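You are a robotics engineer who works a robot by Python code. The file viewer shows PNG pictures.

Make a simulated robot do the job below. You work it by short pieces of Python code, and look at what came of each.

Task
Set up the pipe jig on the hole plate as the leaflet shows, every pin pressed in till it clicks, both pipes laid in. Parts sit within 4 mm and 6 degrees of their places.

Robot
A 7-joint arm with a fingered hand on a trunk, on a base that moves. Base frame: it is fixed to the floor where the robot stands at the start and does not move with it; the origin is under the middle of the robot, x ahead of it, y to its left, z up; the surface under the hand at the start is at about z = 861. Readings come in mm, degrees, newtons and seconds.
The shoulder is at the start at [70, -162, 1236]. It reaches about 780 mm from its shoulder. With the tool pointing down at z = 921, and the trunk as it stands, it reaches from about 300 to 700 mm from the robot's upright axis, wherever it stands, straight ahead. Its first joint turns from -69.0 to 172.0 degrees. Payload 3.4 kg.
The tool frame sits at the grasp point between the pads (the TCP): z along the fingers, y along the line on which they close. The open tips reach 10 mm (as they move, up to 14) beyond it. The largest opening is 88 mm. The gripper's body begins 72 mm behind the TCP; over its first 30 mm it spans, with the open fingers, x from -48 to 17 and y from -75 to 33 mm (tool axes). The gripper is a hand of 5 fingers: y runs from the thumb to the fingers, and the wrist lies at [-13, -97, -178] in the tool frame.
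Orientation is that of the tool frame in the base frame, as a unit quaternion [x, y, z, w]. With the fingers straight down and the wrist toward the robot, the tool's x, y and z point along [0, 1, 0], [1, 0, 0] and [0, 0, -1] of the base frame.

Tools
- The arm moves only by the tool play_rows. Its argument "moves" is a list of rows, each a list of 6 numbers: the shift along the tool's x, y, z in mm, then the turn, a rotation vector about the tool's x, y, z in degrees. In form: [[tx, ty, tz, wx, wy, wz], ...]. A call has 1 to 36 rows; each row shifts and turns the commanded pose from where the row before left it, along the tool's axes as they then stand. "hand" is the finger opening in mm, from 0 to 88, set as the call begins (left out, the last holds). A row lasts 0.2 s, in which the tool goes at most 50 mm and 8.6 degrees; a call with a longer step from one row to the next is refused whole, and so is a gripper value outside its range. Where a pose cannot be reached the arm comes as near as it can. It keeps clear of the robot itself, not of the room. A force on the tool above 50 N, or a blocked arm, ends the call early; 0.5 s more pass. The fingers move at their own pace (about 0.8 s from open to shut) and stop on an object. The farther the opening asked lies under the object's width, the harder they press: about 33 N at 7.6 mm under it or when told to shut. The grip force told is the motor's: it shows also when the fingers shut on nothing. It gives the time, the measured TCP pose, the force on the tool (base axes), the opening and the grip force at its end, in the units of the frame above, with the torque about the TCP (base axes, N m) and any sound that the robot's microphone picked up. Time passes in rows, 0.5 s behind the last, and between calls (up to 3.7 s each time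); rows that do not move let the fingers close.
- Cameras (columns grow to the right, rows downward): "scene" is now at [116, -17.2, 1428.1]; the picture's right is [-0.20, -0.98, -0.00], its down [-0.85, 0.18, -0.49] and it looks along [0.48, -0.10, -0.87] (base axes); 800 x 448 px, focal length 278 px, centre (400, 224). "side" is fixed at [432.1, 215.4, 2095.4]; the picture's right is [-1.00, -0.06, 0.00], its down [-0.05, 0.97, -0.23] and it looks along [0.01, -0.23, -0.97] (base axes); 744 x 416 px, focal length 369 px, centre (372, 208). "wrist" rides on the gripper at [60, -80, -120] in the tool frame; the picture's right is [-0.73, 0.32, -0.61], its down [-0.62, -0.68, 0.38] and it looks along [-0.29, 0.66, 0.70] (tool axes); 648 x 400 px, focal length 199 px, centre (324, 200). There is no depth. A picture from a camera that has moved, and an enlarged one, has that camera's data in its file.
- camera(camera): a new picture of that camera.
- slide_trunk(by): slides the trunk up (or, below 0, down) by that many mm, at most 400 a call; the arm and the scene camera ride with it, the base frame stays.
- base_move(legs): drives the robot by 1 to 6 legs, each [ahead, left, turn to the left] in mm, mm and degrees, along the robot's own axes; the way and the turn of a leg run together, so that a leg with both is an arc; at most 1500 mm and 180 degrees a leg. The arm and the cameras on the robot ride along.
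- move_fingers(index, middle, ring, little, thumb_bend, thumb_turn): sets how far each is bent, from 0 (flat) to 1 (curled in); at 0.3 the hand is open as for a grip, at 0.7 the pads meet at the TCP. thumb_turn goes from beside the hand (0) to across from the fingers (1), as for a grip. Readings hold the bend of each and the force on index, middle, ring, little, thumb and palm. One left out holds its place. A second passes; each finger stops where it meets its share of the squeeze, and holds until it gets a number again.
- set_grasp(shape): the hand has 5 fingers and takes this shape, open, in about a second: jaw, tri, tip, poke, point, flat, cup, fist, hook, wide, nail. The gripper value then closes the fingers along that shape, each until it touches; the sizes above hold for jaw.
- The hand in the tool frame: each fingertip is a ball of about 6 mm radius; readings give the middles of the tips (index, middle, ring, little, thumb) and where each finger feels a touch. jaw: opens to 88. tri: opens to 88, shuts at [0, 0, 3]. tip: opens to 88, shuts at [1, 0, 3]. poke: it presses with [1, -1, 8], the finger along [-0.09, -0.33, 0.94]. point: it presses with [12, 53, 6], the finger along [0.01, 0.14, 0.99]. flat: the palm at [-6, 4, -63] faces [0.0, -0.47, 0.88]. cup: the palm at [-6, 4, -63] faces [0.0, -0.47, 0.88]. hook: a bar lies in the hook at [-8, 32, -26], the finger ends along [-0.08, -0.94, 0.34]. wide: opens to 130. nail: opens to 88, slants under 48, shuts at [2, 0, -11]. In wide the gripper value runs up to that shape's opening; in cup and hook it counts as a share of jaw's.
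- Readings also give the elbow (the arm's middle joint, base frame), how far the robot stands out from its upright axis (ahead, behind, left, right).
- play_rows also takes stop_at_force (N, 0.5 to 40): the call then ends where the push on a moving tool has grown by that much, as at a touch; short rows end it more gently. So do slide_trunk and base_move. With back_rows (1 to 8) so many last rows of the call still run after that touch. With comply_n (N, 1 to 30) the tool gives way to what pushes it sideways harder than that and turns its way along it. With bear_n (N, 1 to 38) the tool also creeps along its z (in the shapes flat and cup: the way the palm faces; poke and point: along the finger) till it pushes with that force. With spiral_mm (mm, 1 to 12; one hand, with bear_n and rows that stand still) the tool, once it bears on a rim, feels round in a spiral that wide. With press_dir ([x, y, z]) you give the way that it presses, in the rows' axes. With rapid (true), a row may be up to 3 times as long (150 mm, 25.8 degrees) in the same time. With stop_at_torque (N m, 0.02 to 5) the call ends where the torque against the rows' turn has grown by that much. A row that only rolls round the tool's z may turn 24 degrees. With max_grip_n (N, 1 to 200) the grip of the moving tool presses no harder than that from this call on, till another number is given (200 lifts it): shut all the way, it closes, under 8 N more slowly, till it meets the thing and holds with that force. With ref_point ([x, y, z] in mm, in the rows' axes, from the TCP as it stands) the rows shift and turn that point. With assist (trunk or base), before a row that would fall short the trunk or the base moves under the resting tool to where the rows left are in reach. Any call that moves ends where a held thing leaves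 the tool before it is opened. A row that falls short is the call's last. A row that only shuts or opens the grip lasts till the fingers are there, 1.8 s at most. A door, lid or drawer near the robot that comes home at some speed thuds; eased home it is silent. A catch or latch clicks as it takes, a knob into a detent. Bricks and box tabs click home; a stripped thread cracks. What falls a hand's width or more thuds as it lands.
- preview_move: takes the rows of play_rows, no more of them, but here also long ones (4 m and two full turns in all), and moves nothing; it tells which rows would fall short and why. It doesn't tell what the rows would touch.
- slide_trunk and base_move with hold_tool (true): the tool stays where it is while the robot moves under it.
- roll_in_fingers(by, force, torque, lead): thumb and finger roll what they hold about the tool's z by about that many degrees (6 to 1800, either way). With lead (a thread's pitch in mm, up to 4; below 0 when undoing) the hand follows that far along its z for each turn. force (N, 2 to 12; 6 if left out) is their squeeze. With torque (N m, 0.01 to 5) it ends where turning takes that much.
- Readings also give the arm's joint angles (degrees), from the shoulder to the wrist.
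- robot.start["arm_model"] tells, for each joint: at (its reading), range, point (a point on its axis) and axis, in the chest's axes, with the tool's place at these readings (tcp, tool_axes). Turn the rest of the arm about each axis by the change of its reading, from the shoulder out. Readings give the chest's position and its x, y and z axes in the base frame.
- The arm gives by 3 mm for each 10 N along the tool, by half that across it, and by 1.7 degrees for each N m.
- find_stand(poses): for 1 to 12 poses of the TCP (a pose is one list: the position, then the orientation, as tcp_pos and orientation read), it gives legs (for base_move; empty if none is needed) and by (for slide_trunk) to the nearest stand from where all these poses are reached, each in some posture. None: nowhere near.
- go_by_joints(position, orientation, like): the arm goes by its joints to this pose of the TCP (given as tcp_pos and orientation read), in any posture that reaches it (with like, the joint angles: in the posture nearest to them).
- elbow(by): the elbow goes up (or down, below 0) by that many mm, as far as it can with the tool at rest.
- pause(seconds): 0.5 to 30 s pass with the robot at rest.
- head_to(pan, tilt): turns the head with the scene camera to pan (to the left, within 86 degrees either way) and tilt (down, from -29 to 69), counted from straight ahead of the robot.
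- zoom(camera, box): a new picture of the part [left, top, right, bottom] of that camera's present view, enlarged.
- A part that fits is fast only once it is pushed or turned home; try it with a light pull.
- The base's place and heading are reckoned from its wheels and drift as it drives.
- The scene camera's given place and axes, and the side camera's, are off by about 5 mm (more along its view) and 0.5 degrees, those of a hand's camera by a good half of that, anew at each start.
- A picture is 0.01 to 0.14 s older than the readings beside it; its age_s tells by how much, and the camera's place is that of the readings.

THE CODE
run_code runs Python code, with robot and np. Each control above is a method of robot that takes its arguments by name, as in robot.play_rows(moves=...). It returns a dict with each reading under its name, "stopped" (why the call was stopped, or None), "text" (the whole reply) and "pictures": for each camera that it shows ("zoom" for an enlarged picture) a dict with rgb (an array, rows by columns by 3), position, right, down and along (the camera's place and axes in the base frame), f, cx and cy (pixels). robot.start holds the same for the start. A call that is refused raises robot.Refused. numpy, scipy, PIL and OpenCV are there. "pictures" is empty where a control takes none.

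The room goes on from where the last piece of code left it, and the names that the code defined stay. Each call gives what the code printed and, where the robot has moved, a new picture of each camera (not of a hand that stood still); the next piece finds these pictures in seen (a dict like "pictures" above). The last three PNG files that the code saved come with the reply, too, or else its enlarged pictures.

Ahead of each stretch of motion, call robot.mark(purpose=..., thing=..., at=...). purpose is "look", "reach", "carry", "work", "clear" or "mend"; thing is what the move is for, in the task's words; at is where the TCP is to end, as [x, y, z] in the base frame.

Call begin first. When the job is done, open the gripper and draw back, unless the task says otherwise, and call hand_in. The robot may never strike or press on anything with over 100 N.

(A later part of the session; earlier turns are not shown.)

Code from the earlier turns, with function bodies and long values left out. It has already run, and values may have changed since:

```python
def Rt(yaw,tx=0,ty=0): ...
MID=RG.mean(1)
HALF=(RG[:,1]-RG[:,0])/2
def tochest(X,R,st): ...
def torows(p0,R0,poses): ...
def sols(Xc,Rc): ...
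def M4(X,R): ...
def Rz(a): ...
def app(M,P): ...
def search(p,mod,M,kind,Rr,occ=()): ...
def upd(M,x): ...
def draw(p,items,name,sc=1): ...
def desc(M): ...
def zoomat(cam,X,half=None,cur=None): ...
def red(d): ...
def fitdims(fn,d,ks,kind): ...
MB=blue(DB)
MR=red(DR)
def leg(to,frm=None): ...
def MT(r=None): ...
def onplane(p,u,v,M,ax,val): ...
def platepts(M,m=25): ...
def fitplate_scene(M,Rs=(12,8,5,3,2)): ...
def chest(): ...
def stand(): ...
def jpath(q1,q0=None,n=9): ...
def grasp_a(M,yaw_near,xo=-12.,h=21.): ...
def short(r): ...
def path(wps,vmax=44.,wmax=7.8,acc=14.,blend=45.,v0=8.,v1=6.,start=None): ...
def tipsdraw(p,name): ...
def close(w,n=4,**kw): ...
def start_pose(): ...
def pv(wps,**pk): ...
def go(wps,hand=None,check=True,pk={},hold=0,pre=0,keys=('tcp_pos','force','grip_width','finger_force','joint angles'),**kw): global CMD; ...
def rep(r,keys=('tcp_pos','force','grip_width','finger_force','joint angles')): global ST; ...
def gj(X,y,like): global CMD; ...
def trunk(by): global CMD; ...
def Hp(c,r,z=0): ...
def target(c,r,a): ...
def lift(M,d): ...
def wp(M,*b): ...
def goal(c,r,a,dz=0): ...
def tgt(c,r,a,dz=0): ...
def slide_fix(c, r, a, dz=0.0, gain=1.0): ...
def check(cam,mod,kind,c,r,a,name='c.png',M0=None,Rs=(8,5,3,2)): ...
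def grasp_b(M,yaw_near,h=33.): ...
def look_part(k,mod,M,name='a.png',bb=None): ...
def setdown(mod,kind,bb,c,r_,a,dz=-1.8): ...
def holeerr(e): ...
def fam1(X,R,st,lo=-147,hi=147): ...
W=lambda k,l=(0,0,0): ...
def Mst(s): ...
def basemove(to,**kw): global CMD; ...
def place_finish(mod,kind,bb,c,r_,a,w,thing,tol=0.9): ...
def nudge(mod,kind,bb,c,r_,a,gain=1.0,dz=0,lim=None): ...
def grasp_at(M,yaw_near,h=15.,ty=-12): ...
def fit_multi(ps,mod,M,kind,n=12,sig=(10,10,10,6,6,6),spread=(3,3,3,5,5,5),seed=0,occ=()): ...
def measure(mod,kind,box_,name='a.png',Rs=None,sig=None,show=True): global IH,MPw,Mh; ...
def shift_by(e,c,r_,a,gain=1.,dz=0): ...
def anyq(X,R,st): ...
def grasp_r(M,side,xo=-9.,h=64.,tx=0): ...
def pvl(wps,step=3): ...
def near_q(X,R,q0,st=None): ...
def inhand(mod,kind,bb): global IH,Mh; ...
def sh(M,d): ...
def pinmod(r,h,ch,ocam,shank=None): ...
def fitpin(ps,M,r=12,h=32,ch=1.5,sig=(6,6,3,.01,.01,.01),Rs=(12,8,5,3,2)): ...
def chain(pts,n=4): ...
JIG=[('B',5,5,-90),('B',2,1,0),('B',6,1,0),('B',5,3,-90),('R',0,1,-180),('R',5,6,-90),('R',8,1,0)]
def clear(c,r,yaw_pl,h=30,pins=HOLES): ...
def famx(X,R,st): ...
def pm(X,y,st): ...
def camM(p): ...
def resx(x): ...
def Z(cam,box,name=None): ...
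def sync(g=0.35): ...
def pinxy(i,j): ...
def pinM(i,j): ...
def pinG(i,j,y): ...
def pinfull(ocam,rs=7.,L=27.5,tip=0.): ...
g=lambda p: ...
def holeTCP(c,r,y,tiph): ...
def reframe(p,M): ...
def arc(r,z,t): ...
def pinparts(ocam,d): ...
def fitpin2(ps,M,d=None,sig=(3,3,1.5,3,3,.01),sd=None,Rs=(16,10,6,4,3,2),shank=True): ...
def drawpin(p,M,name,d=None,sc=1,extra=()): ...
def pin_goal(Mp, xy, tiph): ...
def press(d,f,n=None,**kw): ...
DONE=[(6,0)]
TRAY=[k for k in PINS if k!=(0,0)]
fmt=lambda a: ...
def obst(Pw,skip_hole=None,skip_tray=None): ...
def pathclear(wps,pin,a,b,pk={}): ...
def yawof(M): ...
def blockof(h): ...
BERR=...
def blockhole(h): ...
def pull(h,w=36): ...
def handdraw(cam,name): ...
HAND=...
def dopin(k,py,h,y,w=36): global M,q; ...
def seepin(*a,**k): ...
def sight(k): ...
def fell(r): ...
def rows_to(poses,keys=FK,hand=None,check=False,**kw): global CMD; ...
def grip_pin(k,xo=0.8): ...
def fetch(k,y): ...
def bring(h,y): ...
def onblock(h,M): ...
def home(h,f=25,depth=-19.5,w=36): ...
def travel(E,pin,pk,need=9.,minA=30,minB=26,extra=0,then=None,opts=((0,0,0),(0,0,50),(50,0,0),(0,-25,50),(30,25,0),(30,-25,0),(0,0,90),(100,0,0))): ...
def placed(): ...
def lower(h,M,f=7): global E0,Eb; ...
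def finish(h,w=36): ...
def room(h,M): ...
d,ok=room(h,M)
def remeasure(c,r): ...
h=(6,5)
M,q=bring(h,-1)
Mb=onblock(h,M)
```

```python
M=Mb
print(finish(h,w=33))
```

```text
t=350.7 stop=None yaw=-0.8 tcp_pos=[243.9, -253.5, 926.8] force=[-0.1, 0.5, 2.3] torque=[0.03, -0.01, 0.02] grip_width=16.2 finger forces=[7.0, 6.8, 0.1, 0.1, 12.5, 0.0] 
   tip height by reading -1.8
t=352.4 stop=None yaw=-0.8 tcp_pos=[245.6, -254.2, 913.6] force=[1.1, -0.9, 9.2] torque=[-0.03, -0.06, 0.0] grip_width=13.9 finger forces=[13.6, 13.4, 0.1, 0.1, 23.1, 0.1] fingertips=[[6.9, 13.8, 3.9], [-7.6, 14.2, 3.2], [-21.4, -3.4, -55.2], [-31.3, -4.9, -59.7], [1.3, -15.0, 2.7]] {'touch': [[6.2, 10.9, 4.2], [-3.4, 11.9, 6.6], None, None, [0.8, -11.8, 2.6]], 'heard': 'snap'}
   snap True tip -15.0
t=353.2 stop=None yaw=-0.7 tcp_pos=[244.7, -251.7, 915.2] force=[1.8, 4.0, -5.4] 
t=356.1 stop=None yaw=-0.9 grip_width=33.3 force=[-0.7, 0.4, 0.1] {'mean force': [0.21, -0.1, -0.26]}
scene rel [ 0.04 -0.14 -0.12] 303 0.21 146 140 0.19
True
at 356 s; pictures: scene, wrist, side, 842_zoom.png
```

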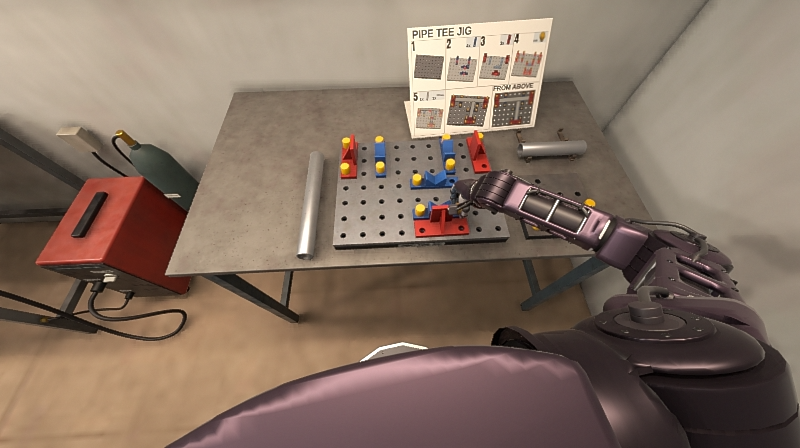

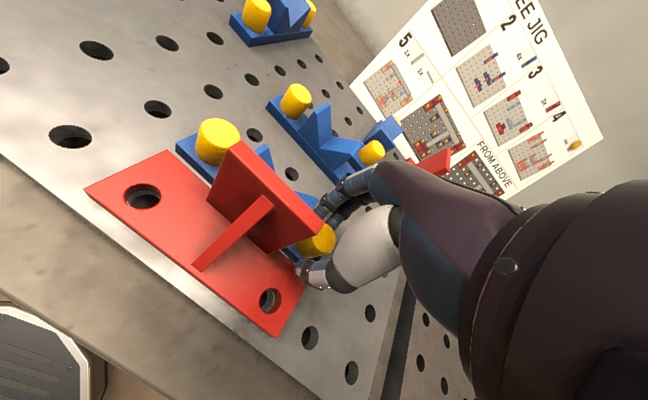

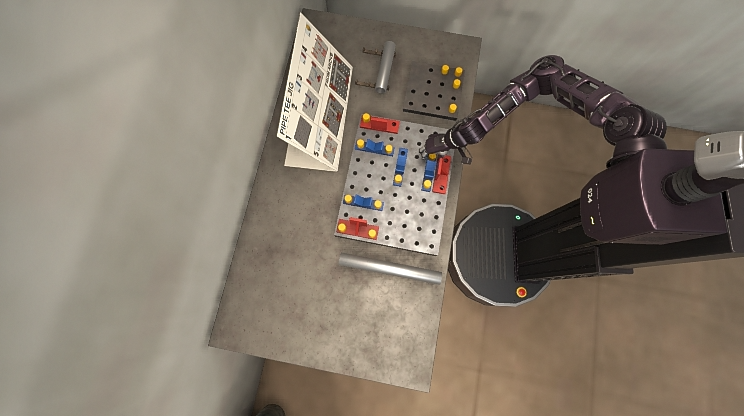

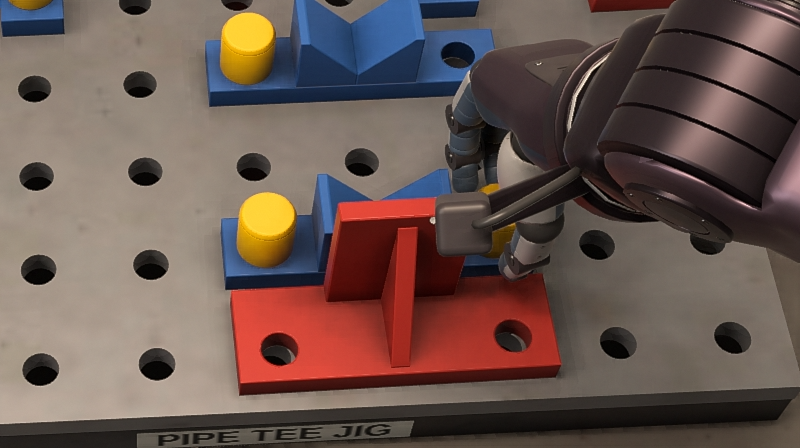

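```python
BERR[5,5]=(0.04,-0.14,-0.12)
st=stand();print(st)
for dx,dy,dz in [(0,0,0),(0,0,60),(0,0,120),(0,0,-80),(-80,0,0),(0,80,0),(-60,60,0),(-60,60,60)]:
    s2=(st[0]+dx,st[1]+dy,st[2],st[3]+dz)
    print((dx,dy,dz),'(6,6)',[round(pm(Hp(6,6,29),y,s2)) for y in (-55,-45,-35)],'(4,6)',round(pm(Hp(4,6,29),80,s2)),'(6,3)',round(pm(Hp(6,3,29),-35,s2)),'(8,2)',round(pm(Hp(8,2,29),-50,s2)),[round(pm(pinG(*k,0)[:3,3],-40,s2)) for k in TRAY])
s=sols(*tochest(Hp(6,6,29),Rt(-42),st));i=np.argsort(-s[1])[:5];print(s[0][i].round(0),s[1][i],MID-HALF,MID+HALF)
```

```text
(np.float64(-220.5), np.float64(-16.8), np.float64(-0.06875490241335828), np.float64(1320.9))
(0, 0, 0) (6,6) [2, 3, 5] (4,6) 40 (6,3) 20 (8,2) 24 [45, 29, 48, 55]
(0, 0, 60) (6,6) [4, 5, 7] (4,6) 46 (6,3) 24 (8,2) 23 [26, 34, 51, 43]
(0, 0, 120) (6,6) [6, 8, 10] (4,6) 48 (6,3) 29 (8,2) -99 [-99, 38, 37, 16]
(0, 0, -80) (6,6) [1, 2, 3] (4,6) 33 (6,3) 18 (8,2) 19 [45, 24, 40, 45]
(-80, 0, 0) (6,6) [7, 9, 12] (4,6) 39 (6,3) 28 (8,2) -99 [11, 30, 43, 39]
(0, 80, 0) (6,6) [5, 8, 13] (4,6) 37 (6,3) 26 (8,2) 25 [-99, 42, 46, 23]
(-60, 60, 0) (6,6) [8, 11, 15] (4,6) 35 (6,3) 31 (8,2) -99 [-99, 38, 39, 12]
(-60, 60, 60) (6,6) [11, 15, 20] (4,6) 36 (6,3) 19 (8,2) -99 [-99, 44, 15, -99]
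[[  86.   42. -140.  116.   29.  -75.  146.]
 [  86.   42. -140.  116. -151.   75.  -34.]
 [  82.   44. -134.  116. -152.   77.  -38.]
 [  82.   44. -134.  116.   28.  -77.  142.]
 [  78.   47. -128.  116.   26.  -79.  138.]] [6.42 6.42 4.28 4.28 2.23] [ -66.  -23. -147.    2. -164.  -81. -172.] [170. 147. 147. 144. 164.  81. 172.]
at 356 s; pictures: none, as the robot has not moved
```

```python
fetch((3,2),-12)
remeasure(5,6)
h=(6,6)
M,q=bring(h,-24)
M1=M.copy();Mb=onblock(h,M);print(blockhole(h));room(h,Mb)
```

```text
way 30 27 bow 0 0 0 clear 11 rows 13
t=359.5 stop=None yaw=-11.9 tcp_pos=[153.1, -550.2, 914.9] force=[-0.5, -0.5, -0.9] grip_width=36.4 finger_force=0.0 joint angles=[9.6, 85.0, -53.6, 79.5, 81.7, -9.3, 13.5] 
   rows 13 err [-0.2 -1.4 -1.3] [-0.13  0.34  0.14]
   pin in tool [ 3.78  0.26 34.53] (111, 109)
t=360.6 stop=None yaw=-11.8 tcp_pos=[152.9, -546.7, 897.7] force=[-0.2, 0.1, 0.0] joint angles=[9.6, 81.9, -53.8, 76.9, 80.1, -8.8, 13.4] 
t=362.3 stop=None yaw=-11.8 grip_width=16.3 finger forces=[5.9, 5.3, 0.0, 0.1, 9.2, 0.1] fingertips=[[8.3, 12.6, 4.7], [-7.3, 13.9, 2.7], [-20.8, -5.4, -50.8], [-29.8, -7.6, -56.5], [0.6, -16.5, 1.6]] force=[0.3, 0.9, 1.3] {'mean force': [0.37, -0.06, 0.18], 'touch': [[4.5, 9.8, 4.1], [-5.2, 11.1, 3.2], None, None, [-1.3, -13.2, 1.7]]}
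side rel [ 1.92 -1.27  0.72] 399 0.12 384 361 0.16
   way 57 18 bow 0 0 0 clear 12 rows 14
t=366.4 stop=None yaw=-23.4 tcp_pos=[194.5, -243.8, 945.8] force=[-0.4, -0.2, -0.7] grip_width=16.2 finger_force=14.2 joint angles=[41.9, 60.7, -77.6, 123.7, 16.2, -79.2, 95.3] 
   rows 14 err [-2.5  1.4  0.3] [-0.1  -0.06  0.59]
plate [537.53   6.56 884.02  -8.9 ] 114 | pin head [-300.81 -299.02   44.02] tip [-299.92 -299.41   18.34] tilt [-2.   0.9] [(77, 70), (55, 54)]
   with scene: tip [-299.9  -299.45   18.19] tilt [-1.9  0.8] 164 [(77, 71), (56, 54), (23, 23), (50, 45)]
   in hand [  1.19  -1.05  18.12   0.16  -0.23 177.94]
   by the block: tip [-299.91 -299.22   18.13] 445 368 0.32 block seen at [ 0.21  0.19  0.13 -0.06 -0.09  0.48]
[-300.65 -301.92]
   room 1.5 [  8.  28. -11.   8.] reach ok
at 366 s; pictures: scene, wrist, side, b.png, a.png
```

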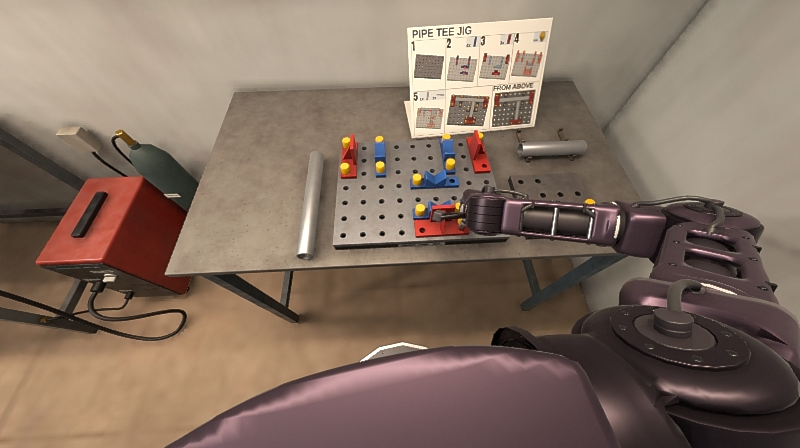

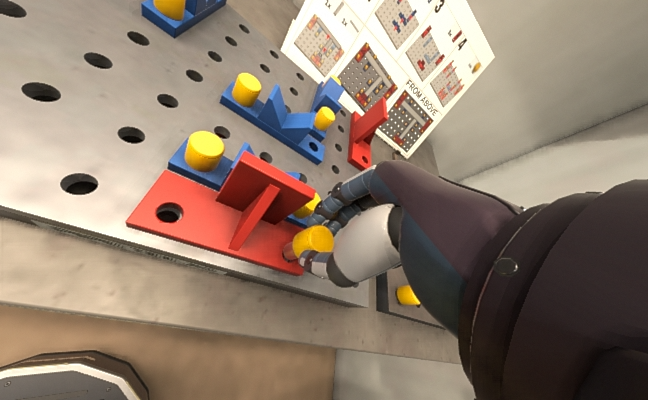

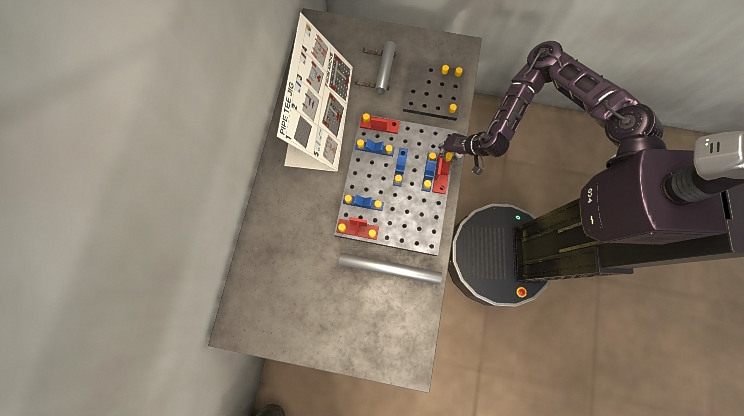

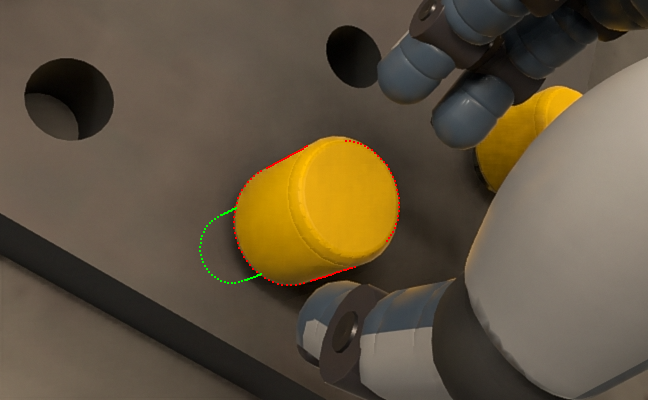

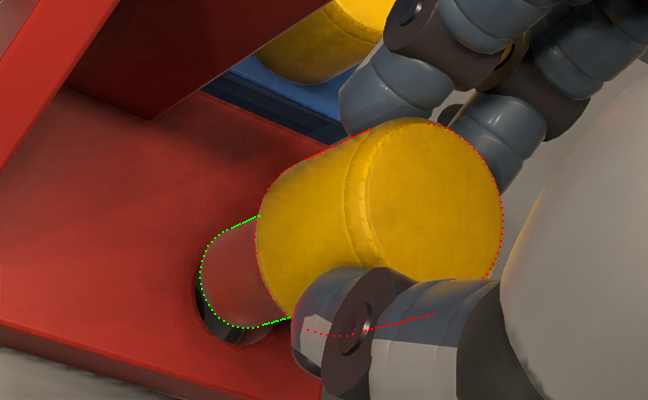

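```python
M=Mb
print(finish(h,w=30))
```

```text
t=368.9 stop=None yaw=-23.7 tcp_pos=[196.6, -245.3, 925.9] force=[-0.1, 0.4, 3.4] torque=[0.05, 0.03, 0.02] grip_width=16.3 finger forces=[8.1, 6.9, 0.0, 0.0, 14.2, 0.1] 
   tip height by reading -1.6
t=370.6 stop=None yaw=-23.8 tcp_pos=[197.4, -244.9, 914.4] force=[-1.1, 3.3, 12.7] torque=[0.0, 0.0, -0.04] grip_width=15.2 finger forces=[13.0, 12.7, 0.0, 0.1, 23.6, 0.0] fingertips=[[7.3, 11.6, 2.7], [-7.9, 14.4, 2.8], [-20.6, -3.6, -55.4], [-30.4, -3.7, -58.8], [0.4, -16.0, 1.9]] {'touch': [[5.2, 10.1, 3.6], [-6.1, 11.1, 4.7], None, None, [-0.8, -13.2, 2.4]], 'heard': 'snap'}
   snap True tip -13.1
t=371.5 stop=None yaw=-23.8 tcp_pos=[196.5, -246.2, 915.8] force=[-0.3, 2.7, -8.2] 
t=373.6 stop=None yaw=-23.8 grip_width=30.9 force=[-0.2, 0.5, -0.1] {'mean force': [-0.16, -0.15, -0.98]}
scene rel [-0.16 -0.61  0.72] 192 0.23 321 276 0.35
True
at 374 s; pictures: scene, wrist, side, 868_zoom.png
```

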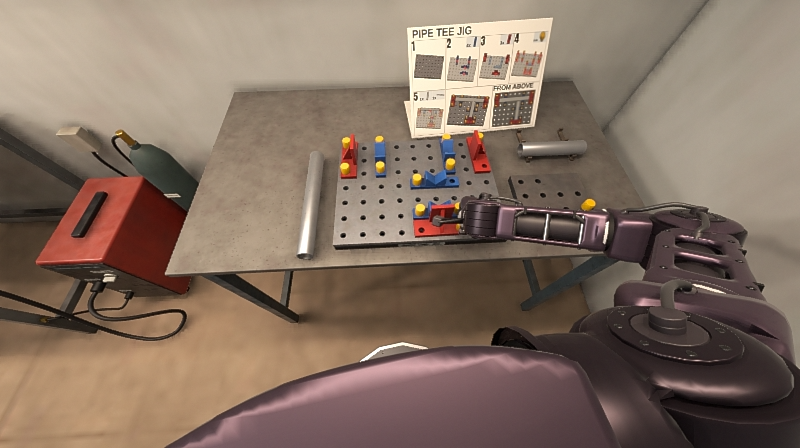

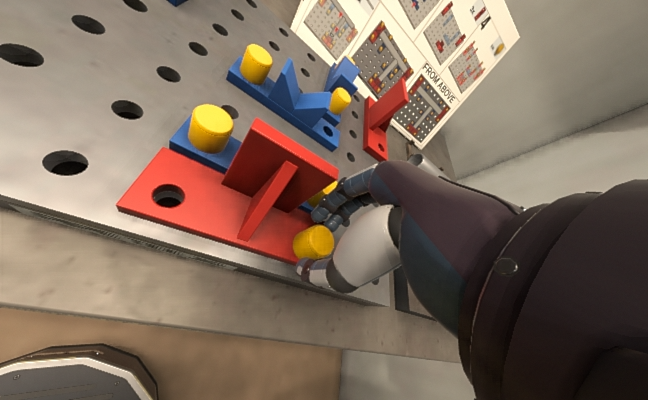

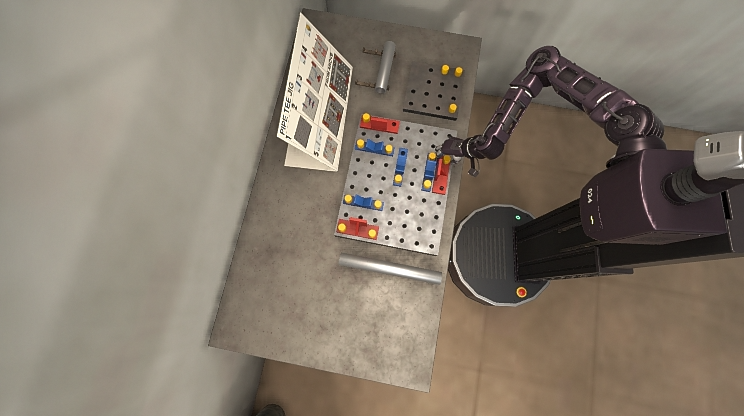

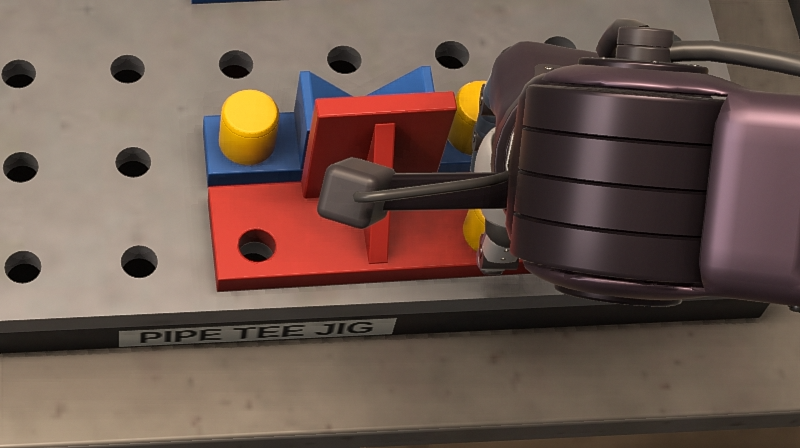

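```python
BERR[5,6]=(-0.16,-0.61,0.72)
def fetch(k,y,wd=37):
    G=pinG(*k,y);robot.mark(purpose='reach',thing='pin',at=G[:3,3].tolist())
    pk=dict(vmax=44,acc=12,v0=8,v1=6);w=travel(lift(G,22),False,pk,minB=12,extra=26)
    r=go(w,hand=wd,check=False,pk=pk);sync()
    assert r['stopped'] is None and not fell(r) and abs(r['force'][2])<4
    grip_pin(k)
fetch((2,3),-40,35)
remeasure(5,6);remeasure(8,1)
h=(8,2)
M,q=bring(h,-48)
M1=M.copy();Mb=onblock(h,M);print(blockhole(h));room(h,Mb)
```

```text
way 30 12 bow 0 0 0 clear 13 rows 14
t=376.9 stop=None yaw=-39.7 tcp_pos=[196.0, -606.5, 916.9] force=[1.0, -0.2, -0.3] grip_width=33.9 finger_force=0.2 joint angles=[41.8, 76.9, -79.4, 65.3, 56.4, -23.2, 58.0] 
   rows 14 err [ 0.9 -0.7  0.7] [-0.15  0.06  0.31]
   pin in tool [ 2.83 -2.1  35.47] (98, 94)
t=378.0 stop=None yaw=-39.7 tcp_pos=[195.6, -604.7, 897.1] force=[-0.3, 0.1, -0.1] joint angles=[39.8, 74.4, -79.4, 62.4, 54.4, -21.1, 60.2] 
t=380.3 stop=None yaw=-39.7 grip_width=16.5 finger forces=[7.3, 7.0, 0.1, 0.0, 12.6, 0.1] fingertips=[[7.2, 14.7, 4.2], [-8.3, 13.2, 4.1], [-21.4, -5.0, -53.4], [-31.1, -5.3, -59.4], [-0.1, -16.6, 2.4]] force=[1.6, -1.8, 0.0] {'mean force': [0.59, -0.44, 0.14], 'touch': [[6.3, 10.3, 4.4], [-7.2, 9.4, 4.1], None, None, [-0.2, -13.1, 2.3]]}
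side rel [-0.1  -0.6   0.74] 394 0.11 339 315 0.2
side rel [ 0.12 -0.55  0.78] 180 0.08 322 292 0.22
   way 42 18 bow 0 0 0 clear 12 rows 13
t=383.1 stop=None yaw=-47.5 tcp_pos=[380.0, -374.2, 945.1] force=[-0.1, 0.6, -1.4] grip_width=16.0 finger_force=13.6 joint angles=[57.8, 43.3, -72.3, 64.3, 33.6, -64.9, 80.7] 
   rows 13 err [ 0.7  0.4 -0.4] [0.21 0.08 0.45]
plate [537.71   7.36 884.14  -8.75] 138 | pin head [ -98.79 -397.63   43.62] tip [ -98.17 -398.1    17.93] tilt [-1.4  1. ] [(79, 78), (56, 54)]
   with scene: tip [ -98.03 -398.72   16.59] tilt [-1.   0.3] 160 [(79, 65), (56, 55), (68, 66), (56, 55)]
   in hand [  1.46  -2.    19.29   0.15   0.4  178.87]
   by the block: tip [ -98.11 -398.35   17.54] 365 318 0.32 block seen at [ 0.18 -0.28 -0.7   0.11 -0.31 -0.01]
[ -99.87 -401.23]
   room 7.7 [ 7. 24.  3.  6.] reach ok
at 383 s; pictures: scene, wrist, side, b.png, a.png
```

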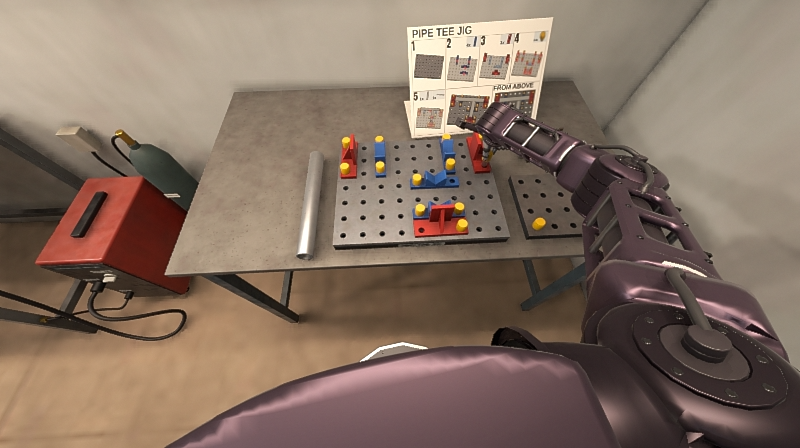

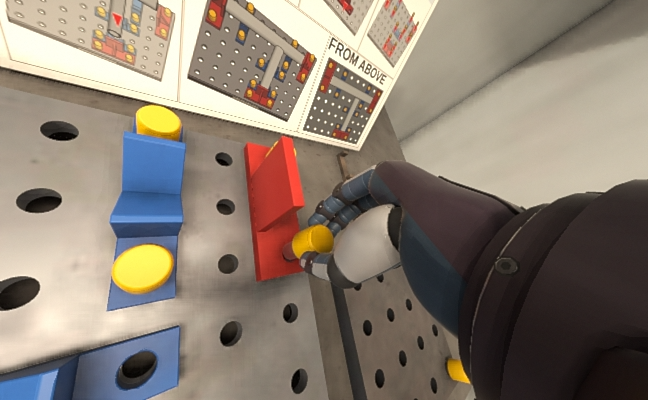

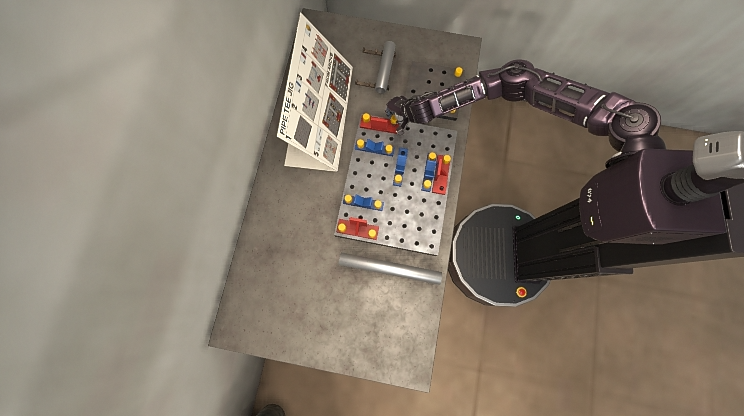

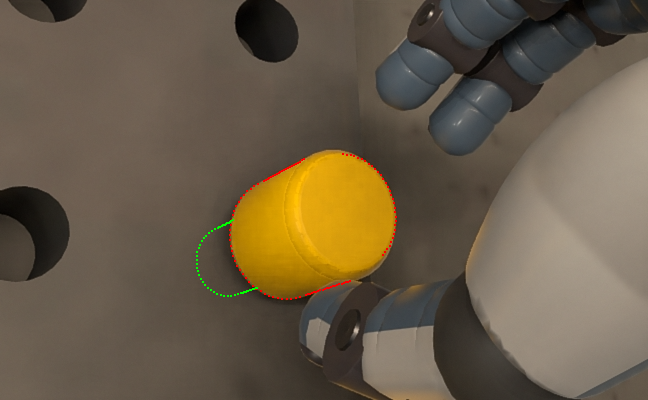

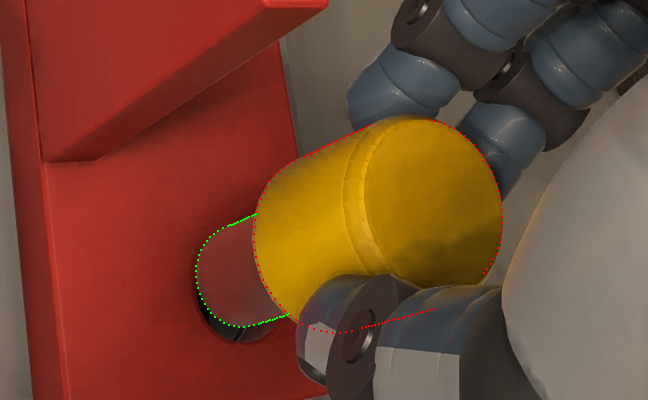

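```python
M=Mb
print(finish(h))
```

```text
t=385.5 stop=None yaw=-47.5 tcp_pos=[377.1, -375.3, 925.4] force=[1.5, -1.0, 2.7] torque=[-0.02, -0.03, -0.03] grip_width=16.0 finger forces=[8.4, 9.3, 0.1, 0.0, 14.1, 0.0] 
   tip height by reading -2.4
t=387.4 stop=None yaw=-47.5 tcp_pos=[378.5, -374.7, 913.9] force=[1.4, -0.8, 11.0] torque=[0.02, -0.01, 0.09] grip_width=14.7 finger forces=[17.2, 16.3, 0.1, 0.0, 23.9, 0.0] fingertips=[[6.3, 12.7, 3.7], [-7.9, 13.0, 3.2], [-21.3, -4.2, -55.3], [-31.1, -5.3, -59.4], [-0.6, -16.7, 2.4]] {'touch': [[5.3, 10.6, 3.0], [-5.6, 10.7, 5.0], None, None, [-1.6, -12.8, 1.7]], 'heard': 'snap'}
   snap True tip -13.9
t=388.2 stop=None yaw=-47.4 tcp_pos=[378.5, -376.5, 914.7] force=[2.1, 0.4, -7.0] 
t=391.2 stop=None yaw=-47.5 grip_width=37.9 force=[0.8, -0.1, -0.3] {'mean force': [-0.13, -0.3, -0.04]}
scene rel [-0.46 -0.2   0.16] 171 0.17 188 178 0.47
True
at 391 s; pictures: scene, wrist, side, 896_zoom.png
```

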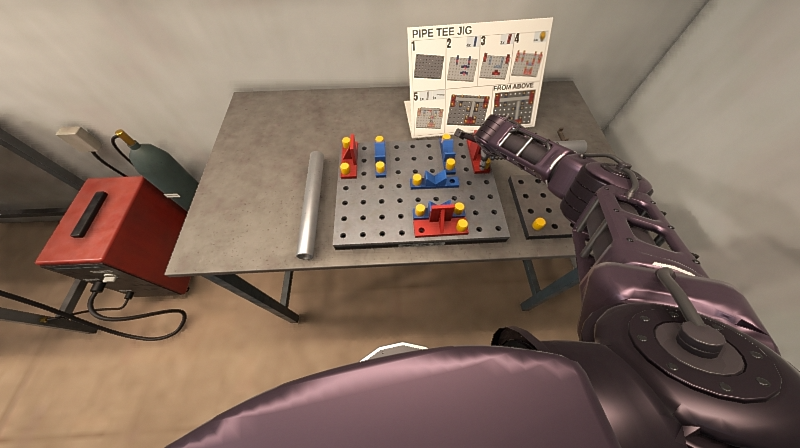

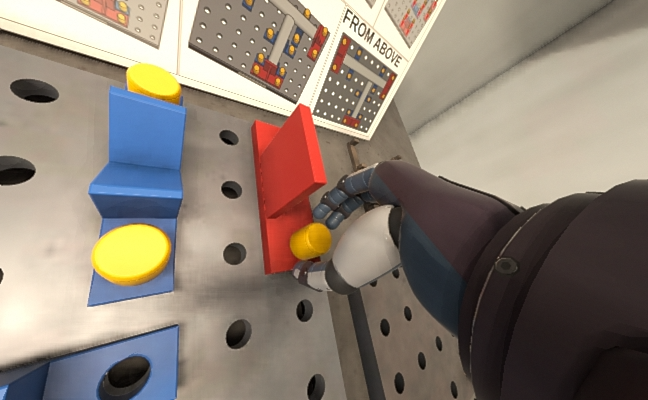

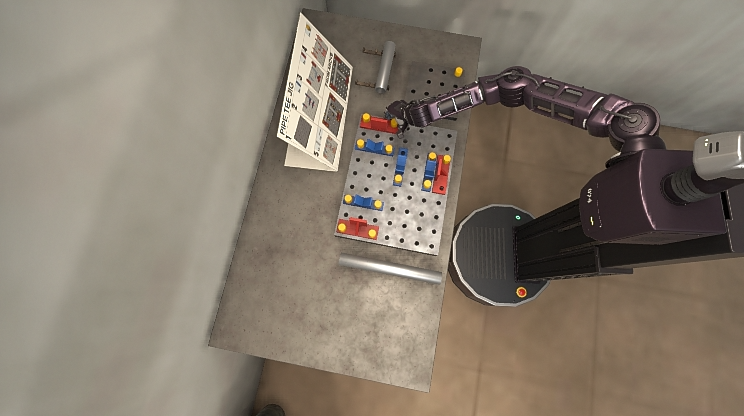

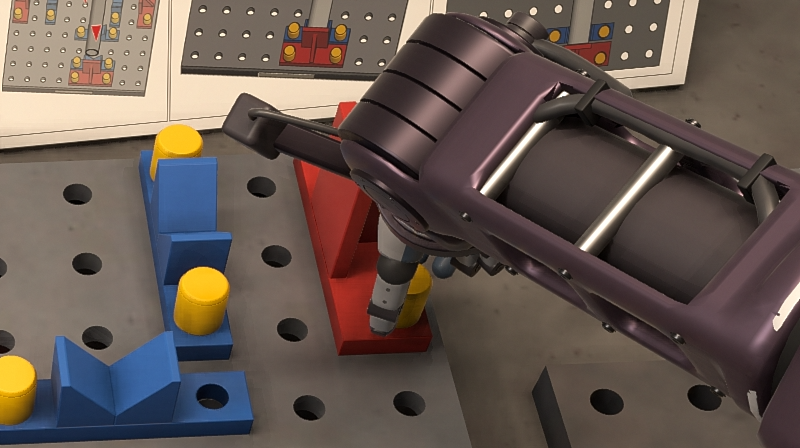

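```python
BERR[8,1]=(-0.3,-0.2,0.16)
fetch((3,3),-38)
remeasure(5,3);remeasure(8,1)
h=(6,3)
M,q=bring(h,-31)
M1=M.copy();Mb=onblock(h,M);print(blockhole(h));room(h,Mb)
```

```text
way 30 12 bow 0 0 0 clear 13 rows 13
t=394.5 stop=None yaw=-37.9 tcp_pos=[145.9, -599.9, 916.5] force=[0.3, -0.7, 0.0] grip_width=37.9 finger_force=0.0 joint angles=[28.5, 85.0, -73.5, 76.7, 42.9, -18.9, 73.8] 
   rows 13 err [ 0.2 -1.7  0.3] [ 0.31 -0.11  0.05]
   pin in tool [ 4.13 -0.57 36.07] (112, 112)
t=395.7 stop=None yaw=-37.9 tcp_pos=[146.4, -596.9, 895.8] force=[0.2, -1.4, -0.6] joint angles=[27.1, 81.8, -73.1, 73.4, 39.8, -17.7, 76.3] 
t=397.2 stop=None yaw=-37.9 grip_width=19.7 finger forces=[6.2, 7.1, 0.0, 0.0, 12.8, 0.0] fingertips=[[6.4, 15.8, 3.5], [-7.7, 15.2, 3.1], [-21.3, -5.6, -49.1], [-30.4, -7.1, -53.6], [-0.7, -14.9, 1.7]] force=[0.2, 0.7, 0.1] {'mean force': [-0.04, -0.14, 0.31], 'touch': [[7.0, 11.9, 3.4], [-4.4, 11.5, 3.7], None, None, [-0.3, -11.7, 2.4]]}
side rel [-0.16  0.27  0.06] 538 0.1 299 287 0.19
side rel [-0.22 -0.09  0.07] 184 0.08 284 254 0.25
   way 42 18 bow 0 0 0 clear 9 rows 16
t=400.9 stop=None yaw=-30.7 tcp_pos=[344.4, -268.1, 945.8] force=[-0.1, 0.5, -0.7] grip_width=17.9 finger_force=13.4 joint angles=[51.6, 44.7, -70.5, 87.8, 26.8, -71.2, 80.8] 
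   rows 16 err [-0.8  0.1  0.3] [-0.01  0.26  0.33]
plate [538.8    5.38 883.77  -8.9 ] 281 | pin head [-150.39 -299.29   43.63] tip [-150.8  -299.88   17.95] tilt [0.9 1.3] [(78, 71), (56, 55)]
   with scene: tip [-150.73 -300.     17.63] tilt [1.1 1.2] 369 [(79, 70), (56, 56), (73, 72), (56, 55)]
   in hand [   0.52   -0.72   19.3     0.34   -1.25 -179.7 ]
   by the block: tip [-150.58 -300.04   17.7 ] 269 240 0.26 block seen at [-0.01 -0.11 -0.15 -0.02 -0.08  0.06]
[-149.68 -299.84]
   room 3.8 [  8.  28. -11.   8.] reach ok
at 401 s; pictures: scene, wrist, side, b.png, a.png
```

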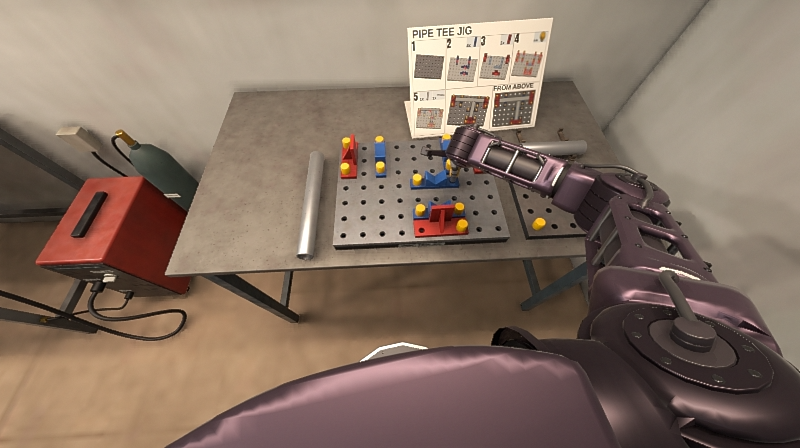

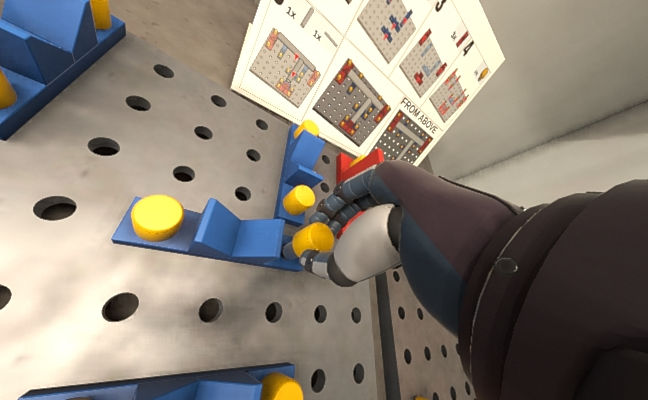

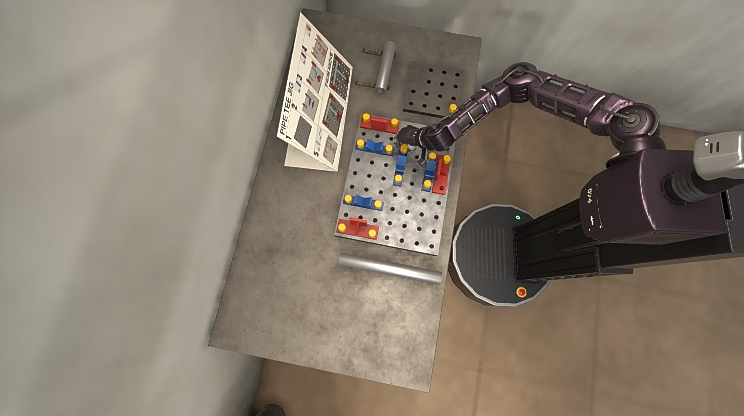

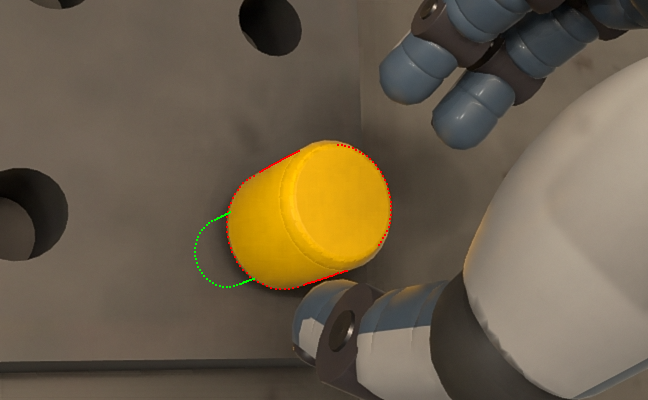

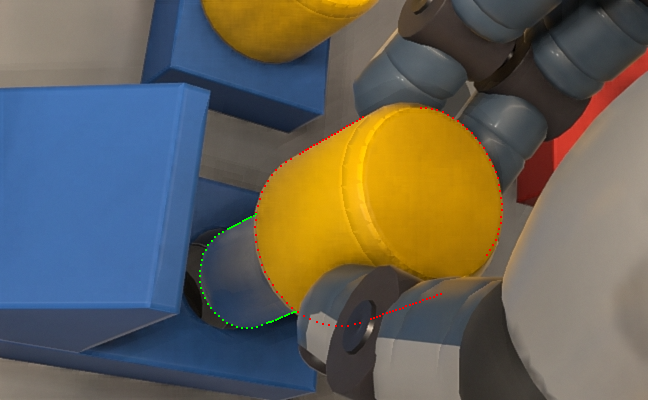

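```python
M=Mb
print(finish(h,w=31))
```

```text
t=402.7 stop=None yaw=-30.9 tcp_pos=[343.5, -269.8, 924.5] force=[-0.5, 0.4, 2.5] torque=[0.02, 0.04, -0.02] grip_width=17.5 finger forces=[5.7, 6.7, 0.2, 0.0, 13.0, 0.0] 
   tip height by reading -3.4
t=404.6 stop=None yaw=-30.8 tcp_pos=[343.9, -269.0, 913.6] force=[-0.7, 0.7, 9.7] torque=[0.01, 0.0, 0.03] grip_width=16.0 finger forces=[10.7, 12.0, 0.0, 0.0, 22.9, 0.0] fingertips=[[7.5, 14.1, 2.9], [-6.6, 13.9, 2.9], [-20.2, -3.4, -55.3], [-30.4, -4.9, -59.6], [-2.4, -14.8, 2.1]] {'touch': [[5.9, 10.9, 2.5], [-5.5, 11.4, 4.2], None, None, [-1.2, -12.5, 1.8]], 'heard': 'snap'}
   snap True tip -14.3
t=405.7 stop=None yaw=-30.8 tcp_pos=[342.4, -269.8, 915.1] force=[-0.8, -0.3, -5.5] 
t=407.4 stop=None yaw=-30.9 grip_width=31.4 force=[0.7, 0.3, 0.2] {'mean force': [0.25, -0.52, -0.48]}
scene rel [-0.16  0.    0.1 ] 448 0.18 252 240 0.33
True
at 407 s; pictures: scene, wrist, side, 924_zoom.png
```

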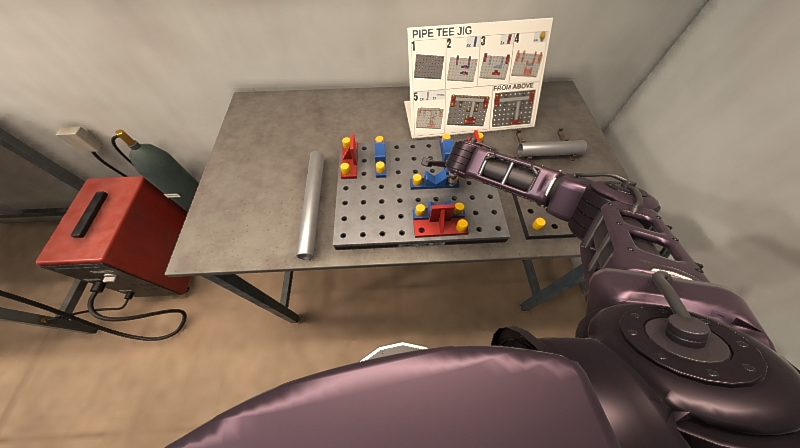

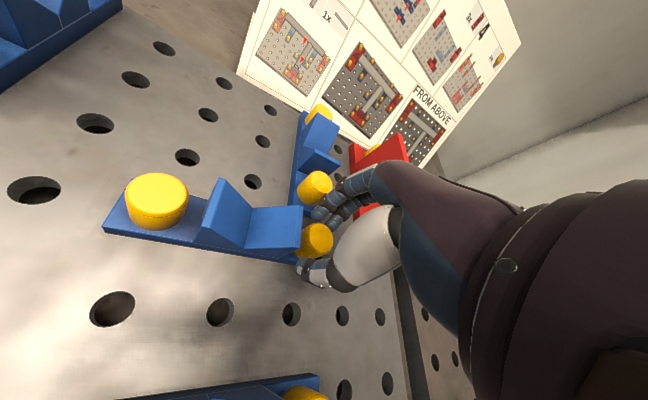

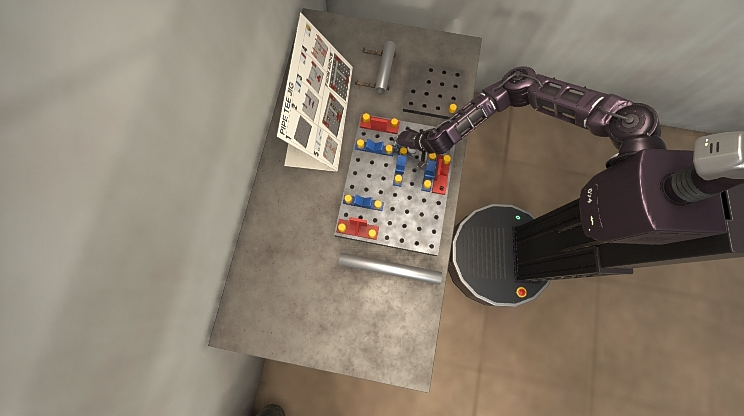

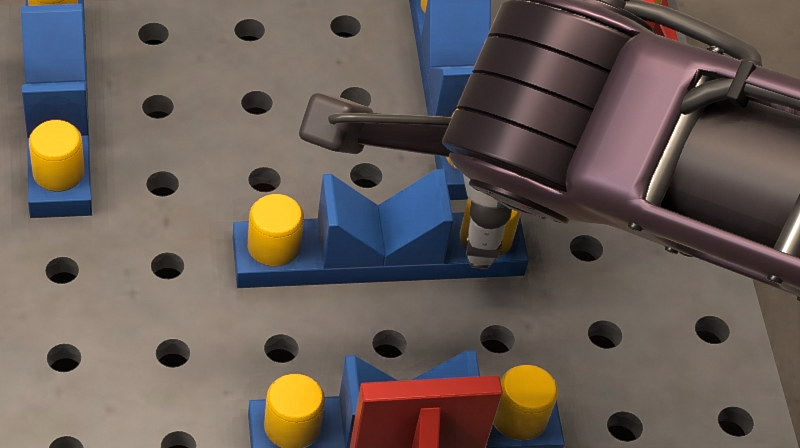

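```python
BERR[5,3]=(-0.16,0.0,0.1)
fetch((3,0),22,35)
remeasure(5,6)
h=(4,6)
M,q=bring(h,81)
M1=M.copy();Mb=onblock(h,M);print(blockhole(h));room(h,Mb)
```

```text
way 30 12 bow 0 0 0 clear 10 rows 12
t=410.8 stop=None yaw=22.2 tcp_pos=[167.6, -450.9, 918.1] force=[0.4, 0.3, -0.7] grip_width=34.7 finger_force=0.1 joint angles=[38.1, 83.5, -80.8, 86.1, 130.2, -16.4, -57.6] 
   rows 12 err [-1.  -0.9  1.9] [0.19 0.28 0.17]
   pin in tool [ 2.13  0.75 36.23] (111, 104)
t=411.8 stop=None yaw=22.2 tcp_pos=[167.0, -449.7, 895.9] force=[-0.1, 0.2, 0.0] joint angles=[34.3, 80.6, -78.9, 83.0, 135.0, -15.2, -63.6] 
t=413.5 stop=None yaw=22.2 grip_width=19.1 finger forces=[4.5, 4.7, 0.0, 0.1, 8.8, 0.0] fingertips=[[8.3, 14.1, 1.9], [-6.8, 15.1, 2.7], [-20.4, -6.0, -51.9], [-30.6, -7.9, -56.2], [-0.3, -16.1, 2.6]] force=[0.0, -0.3, -0.1] {'mean force': [0.26, -0.04, 0.02], 'touch': [[5.7, 11.2, 3.6], [-5.7, 10.9, 3.1], None, None, [0.2, -12.5, 2.2]]}
side rel [-0.09 -0.59  0.73] 394 0.11 342 317 0.17
   way 42 68 bow 0 0 0 clear 10 rows 15
t=417.4 stop=None yaw=80.9 tcp_pos=[213.0, -145.6, 944.1] force=[0.6, -0.5, -0.6] grip_width=17.7 finger_force=14.0 joint angles=[57.4, 53.4, -84.8, 98.6, 95.6, -43.7, -48.9] 
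   rows 15 err [ 0.7  0.8 -1.4] [ 0.23 -0.02 -0.06]
plate [538.12   4.03 883.54  -8.84] 245 | pin head [-296.61 -198.1    42.9 ] tip [-295.95 -197.71   17.21] tilt [-1.5 -0.9] [(72, 71), (45, 45)]
   with scene: tip [-295.89 -197.61   16.99] tilt [-1.4 -0.8] 287 [(73, 70), (45, 45), (66, 59), (49, 49)]
   in hand [ -1.72  -0.17  17.8    0.02  -1.47 179.51]
   by the block: tip [-296.21 -197.51   17.21] 316 263 0.36 block seen at [ 0.05  0.34 -0.41 -0.02  0.19  0.16]
[-301.22 -199.91]
   room 5.5 [  0. -30. -14.   9.] reach ok
at 417 s; pictures: scene, wrist, side, b.png, a.png
```

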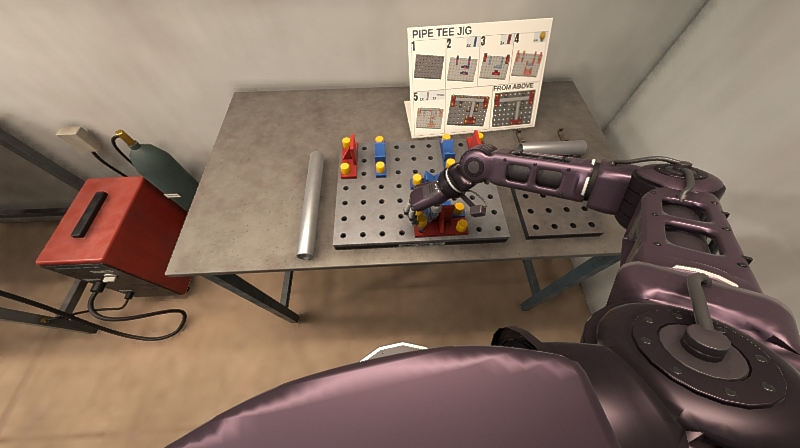

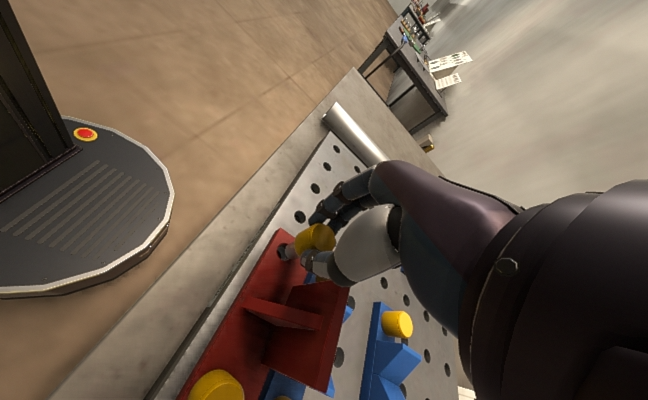

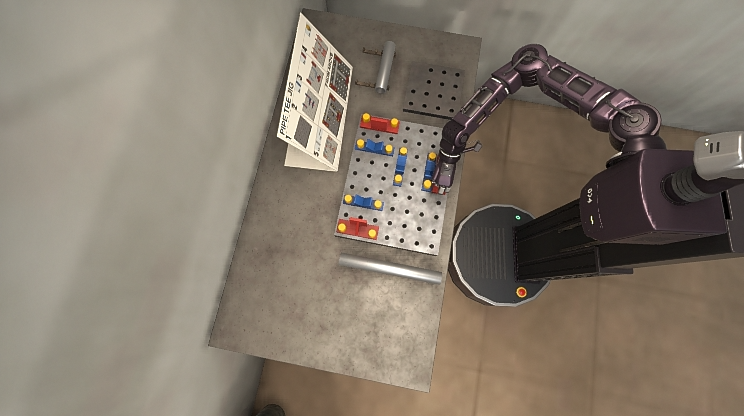

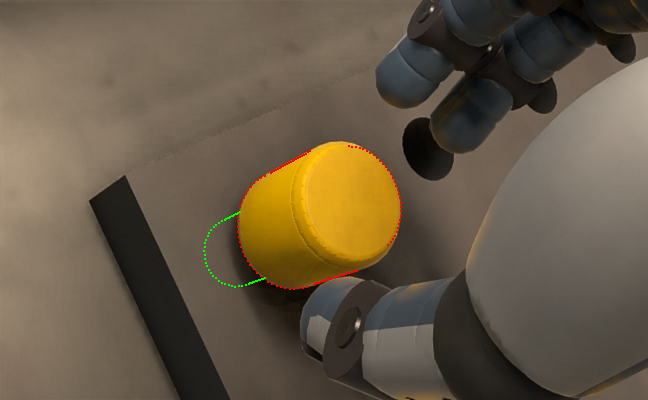

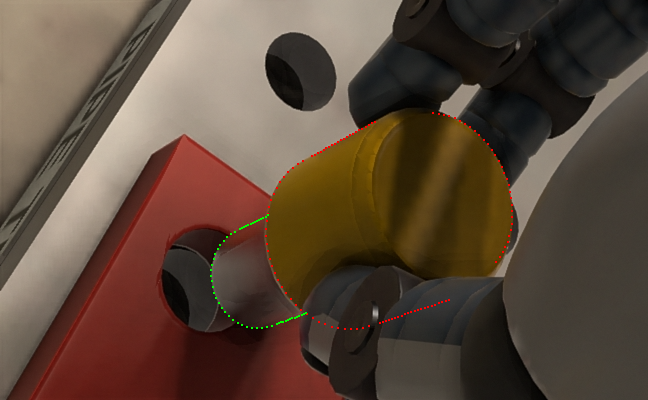

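```python
M=Mb
print(finish(h,w=34));print(DONE,len(DONE))
```

```text
t=419.7 stop=None yaw=81.3 tcp_pos=[209.1, -146.9, 925.5] force=[-0.6, 0.2, 3.7] torque=[-0.01, 0.0, 0.02] grip_width=17.7 finger forces=[6.0, 7.3, 0.0, 0.0, 12.4, 0.0] 
   tip height by reading -2.4
t=421.6 stop=None yaw=81.3 tcp_pos=[210.4, -147.1, 912.4] force=[0.9, 0.3, 10.3] torque=[0.01, -0.05, -0.07] grip_width=14.9 finger forces=[11.1, 15.0, 0.0, 0.1, 22.0, 0.0] fingertips=[[9.5, 12.3, 3.2], [-7.4, 14.2, 2.8], [-21.0, -1.6, -55.3], [-30.7, -5.3, -59.6], [0.4, -14.6, 1.6]] {'touch': [[7.0, 9.7, 3.4], [-5.0, 11.8, 4.7], None, None, [-0.2, -11.4, 1.5]], 'heard': 'snap'}
   snap True tip -15.5
t=422.5 stop=None yaw=81.3 tcp_pos=[209.5, -147.1, 914.5] force=[1.9, 3.7, -6.1] 
t=424.6 stop=None yaw=81.3 grip_width=34.4 force=[0.3, 0.3, 0.0] {'mean force': [0.13, 0.08, -0.43]}
scene rel [-0.13 -0.09  0.38] 227 0.18 217 178 0.25
True
[(6, 0), (2, 0), (2, 2), (0, 2), (0, 0), (8, 0), (6, 2), (4, 3), (4, 5), (6, 5), (6, 6), (8, 2), (6, 3), (4, 6)] 14
at 425 s; pictures: scene, wrist, side, 950_zoom.png
```

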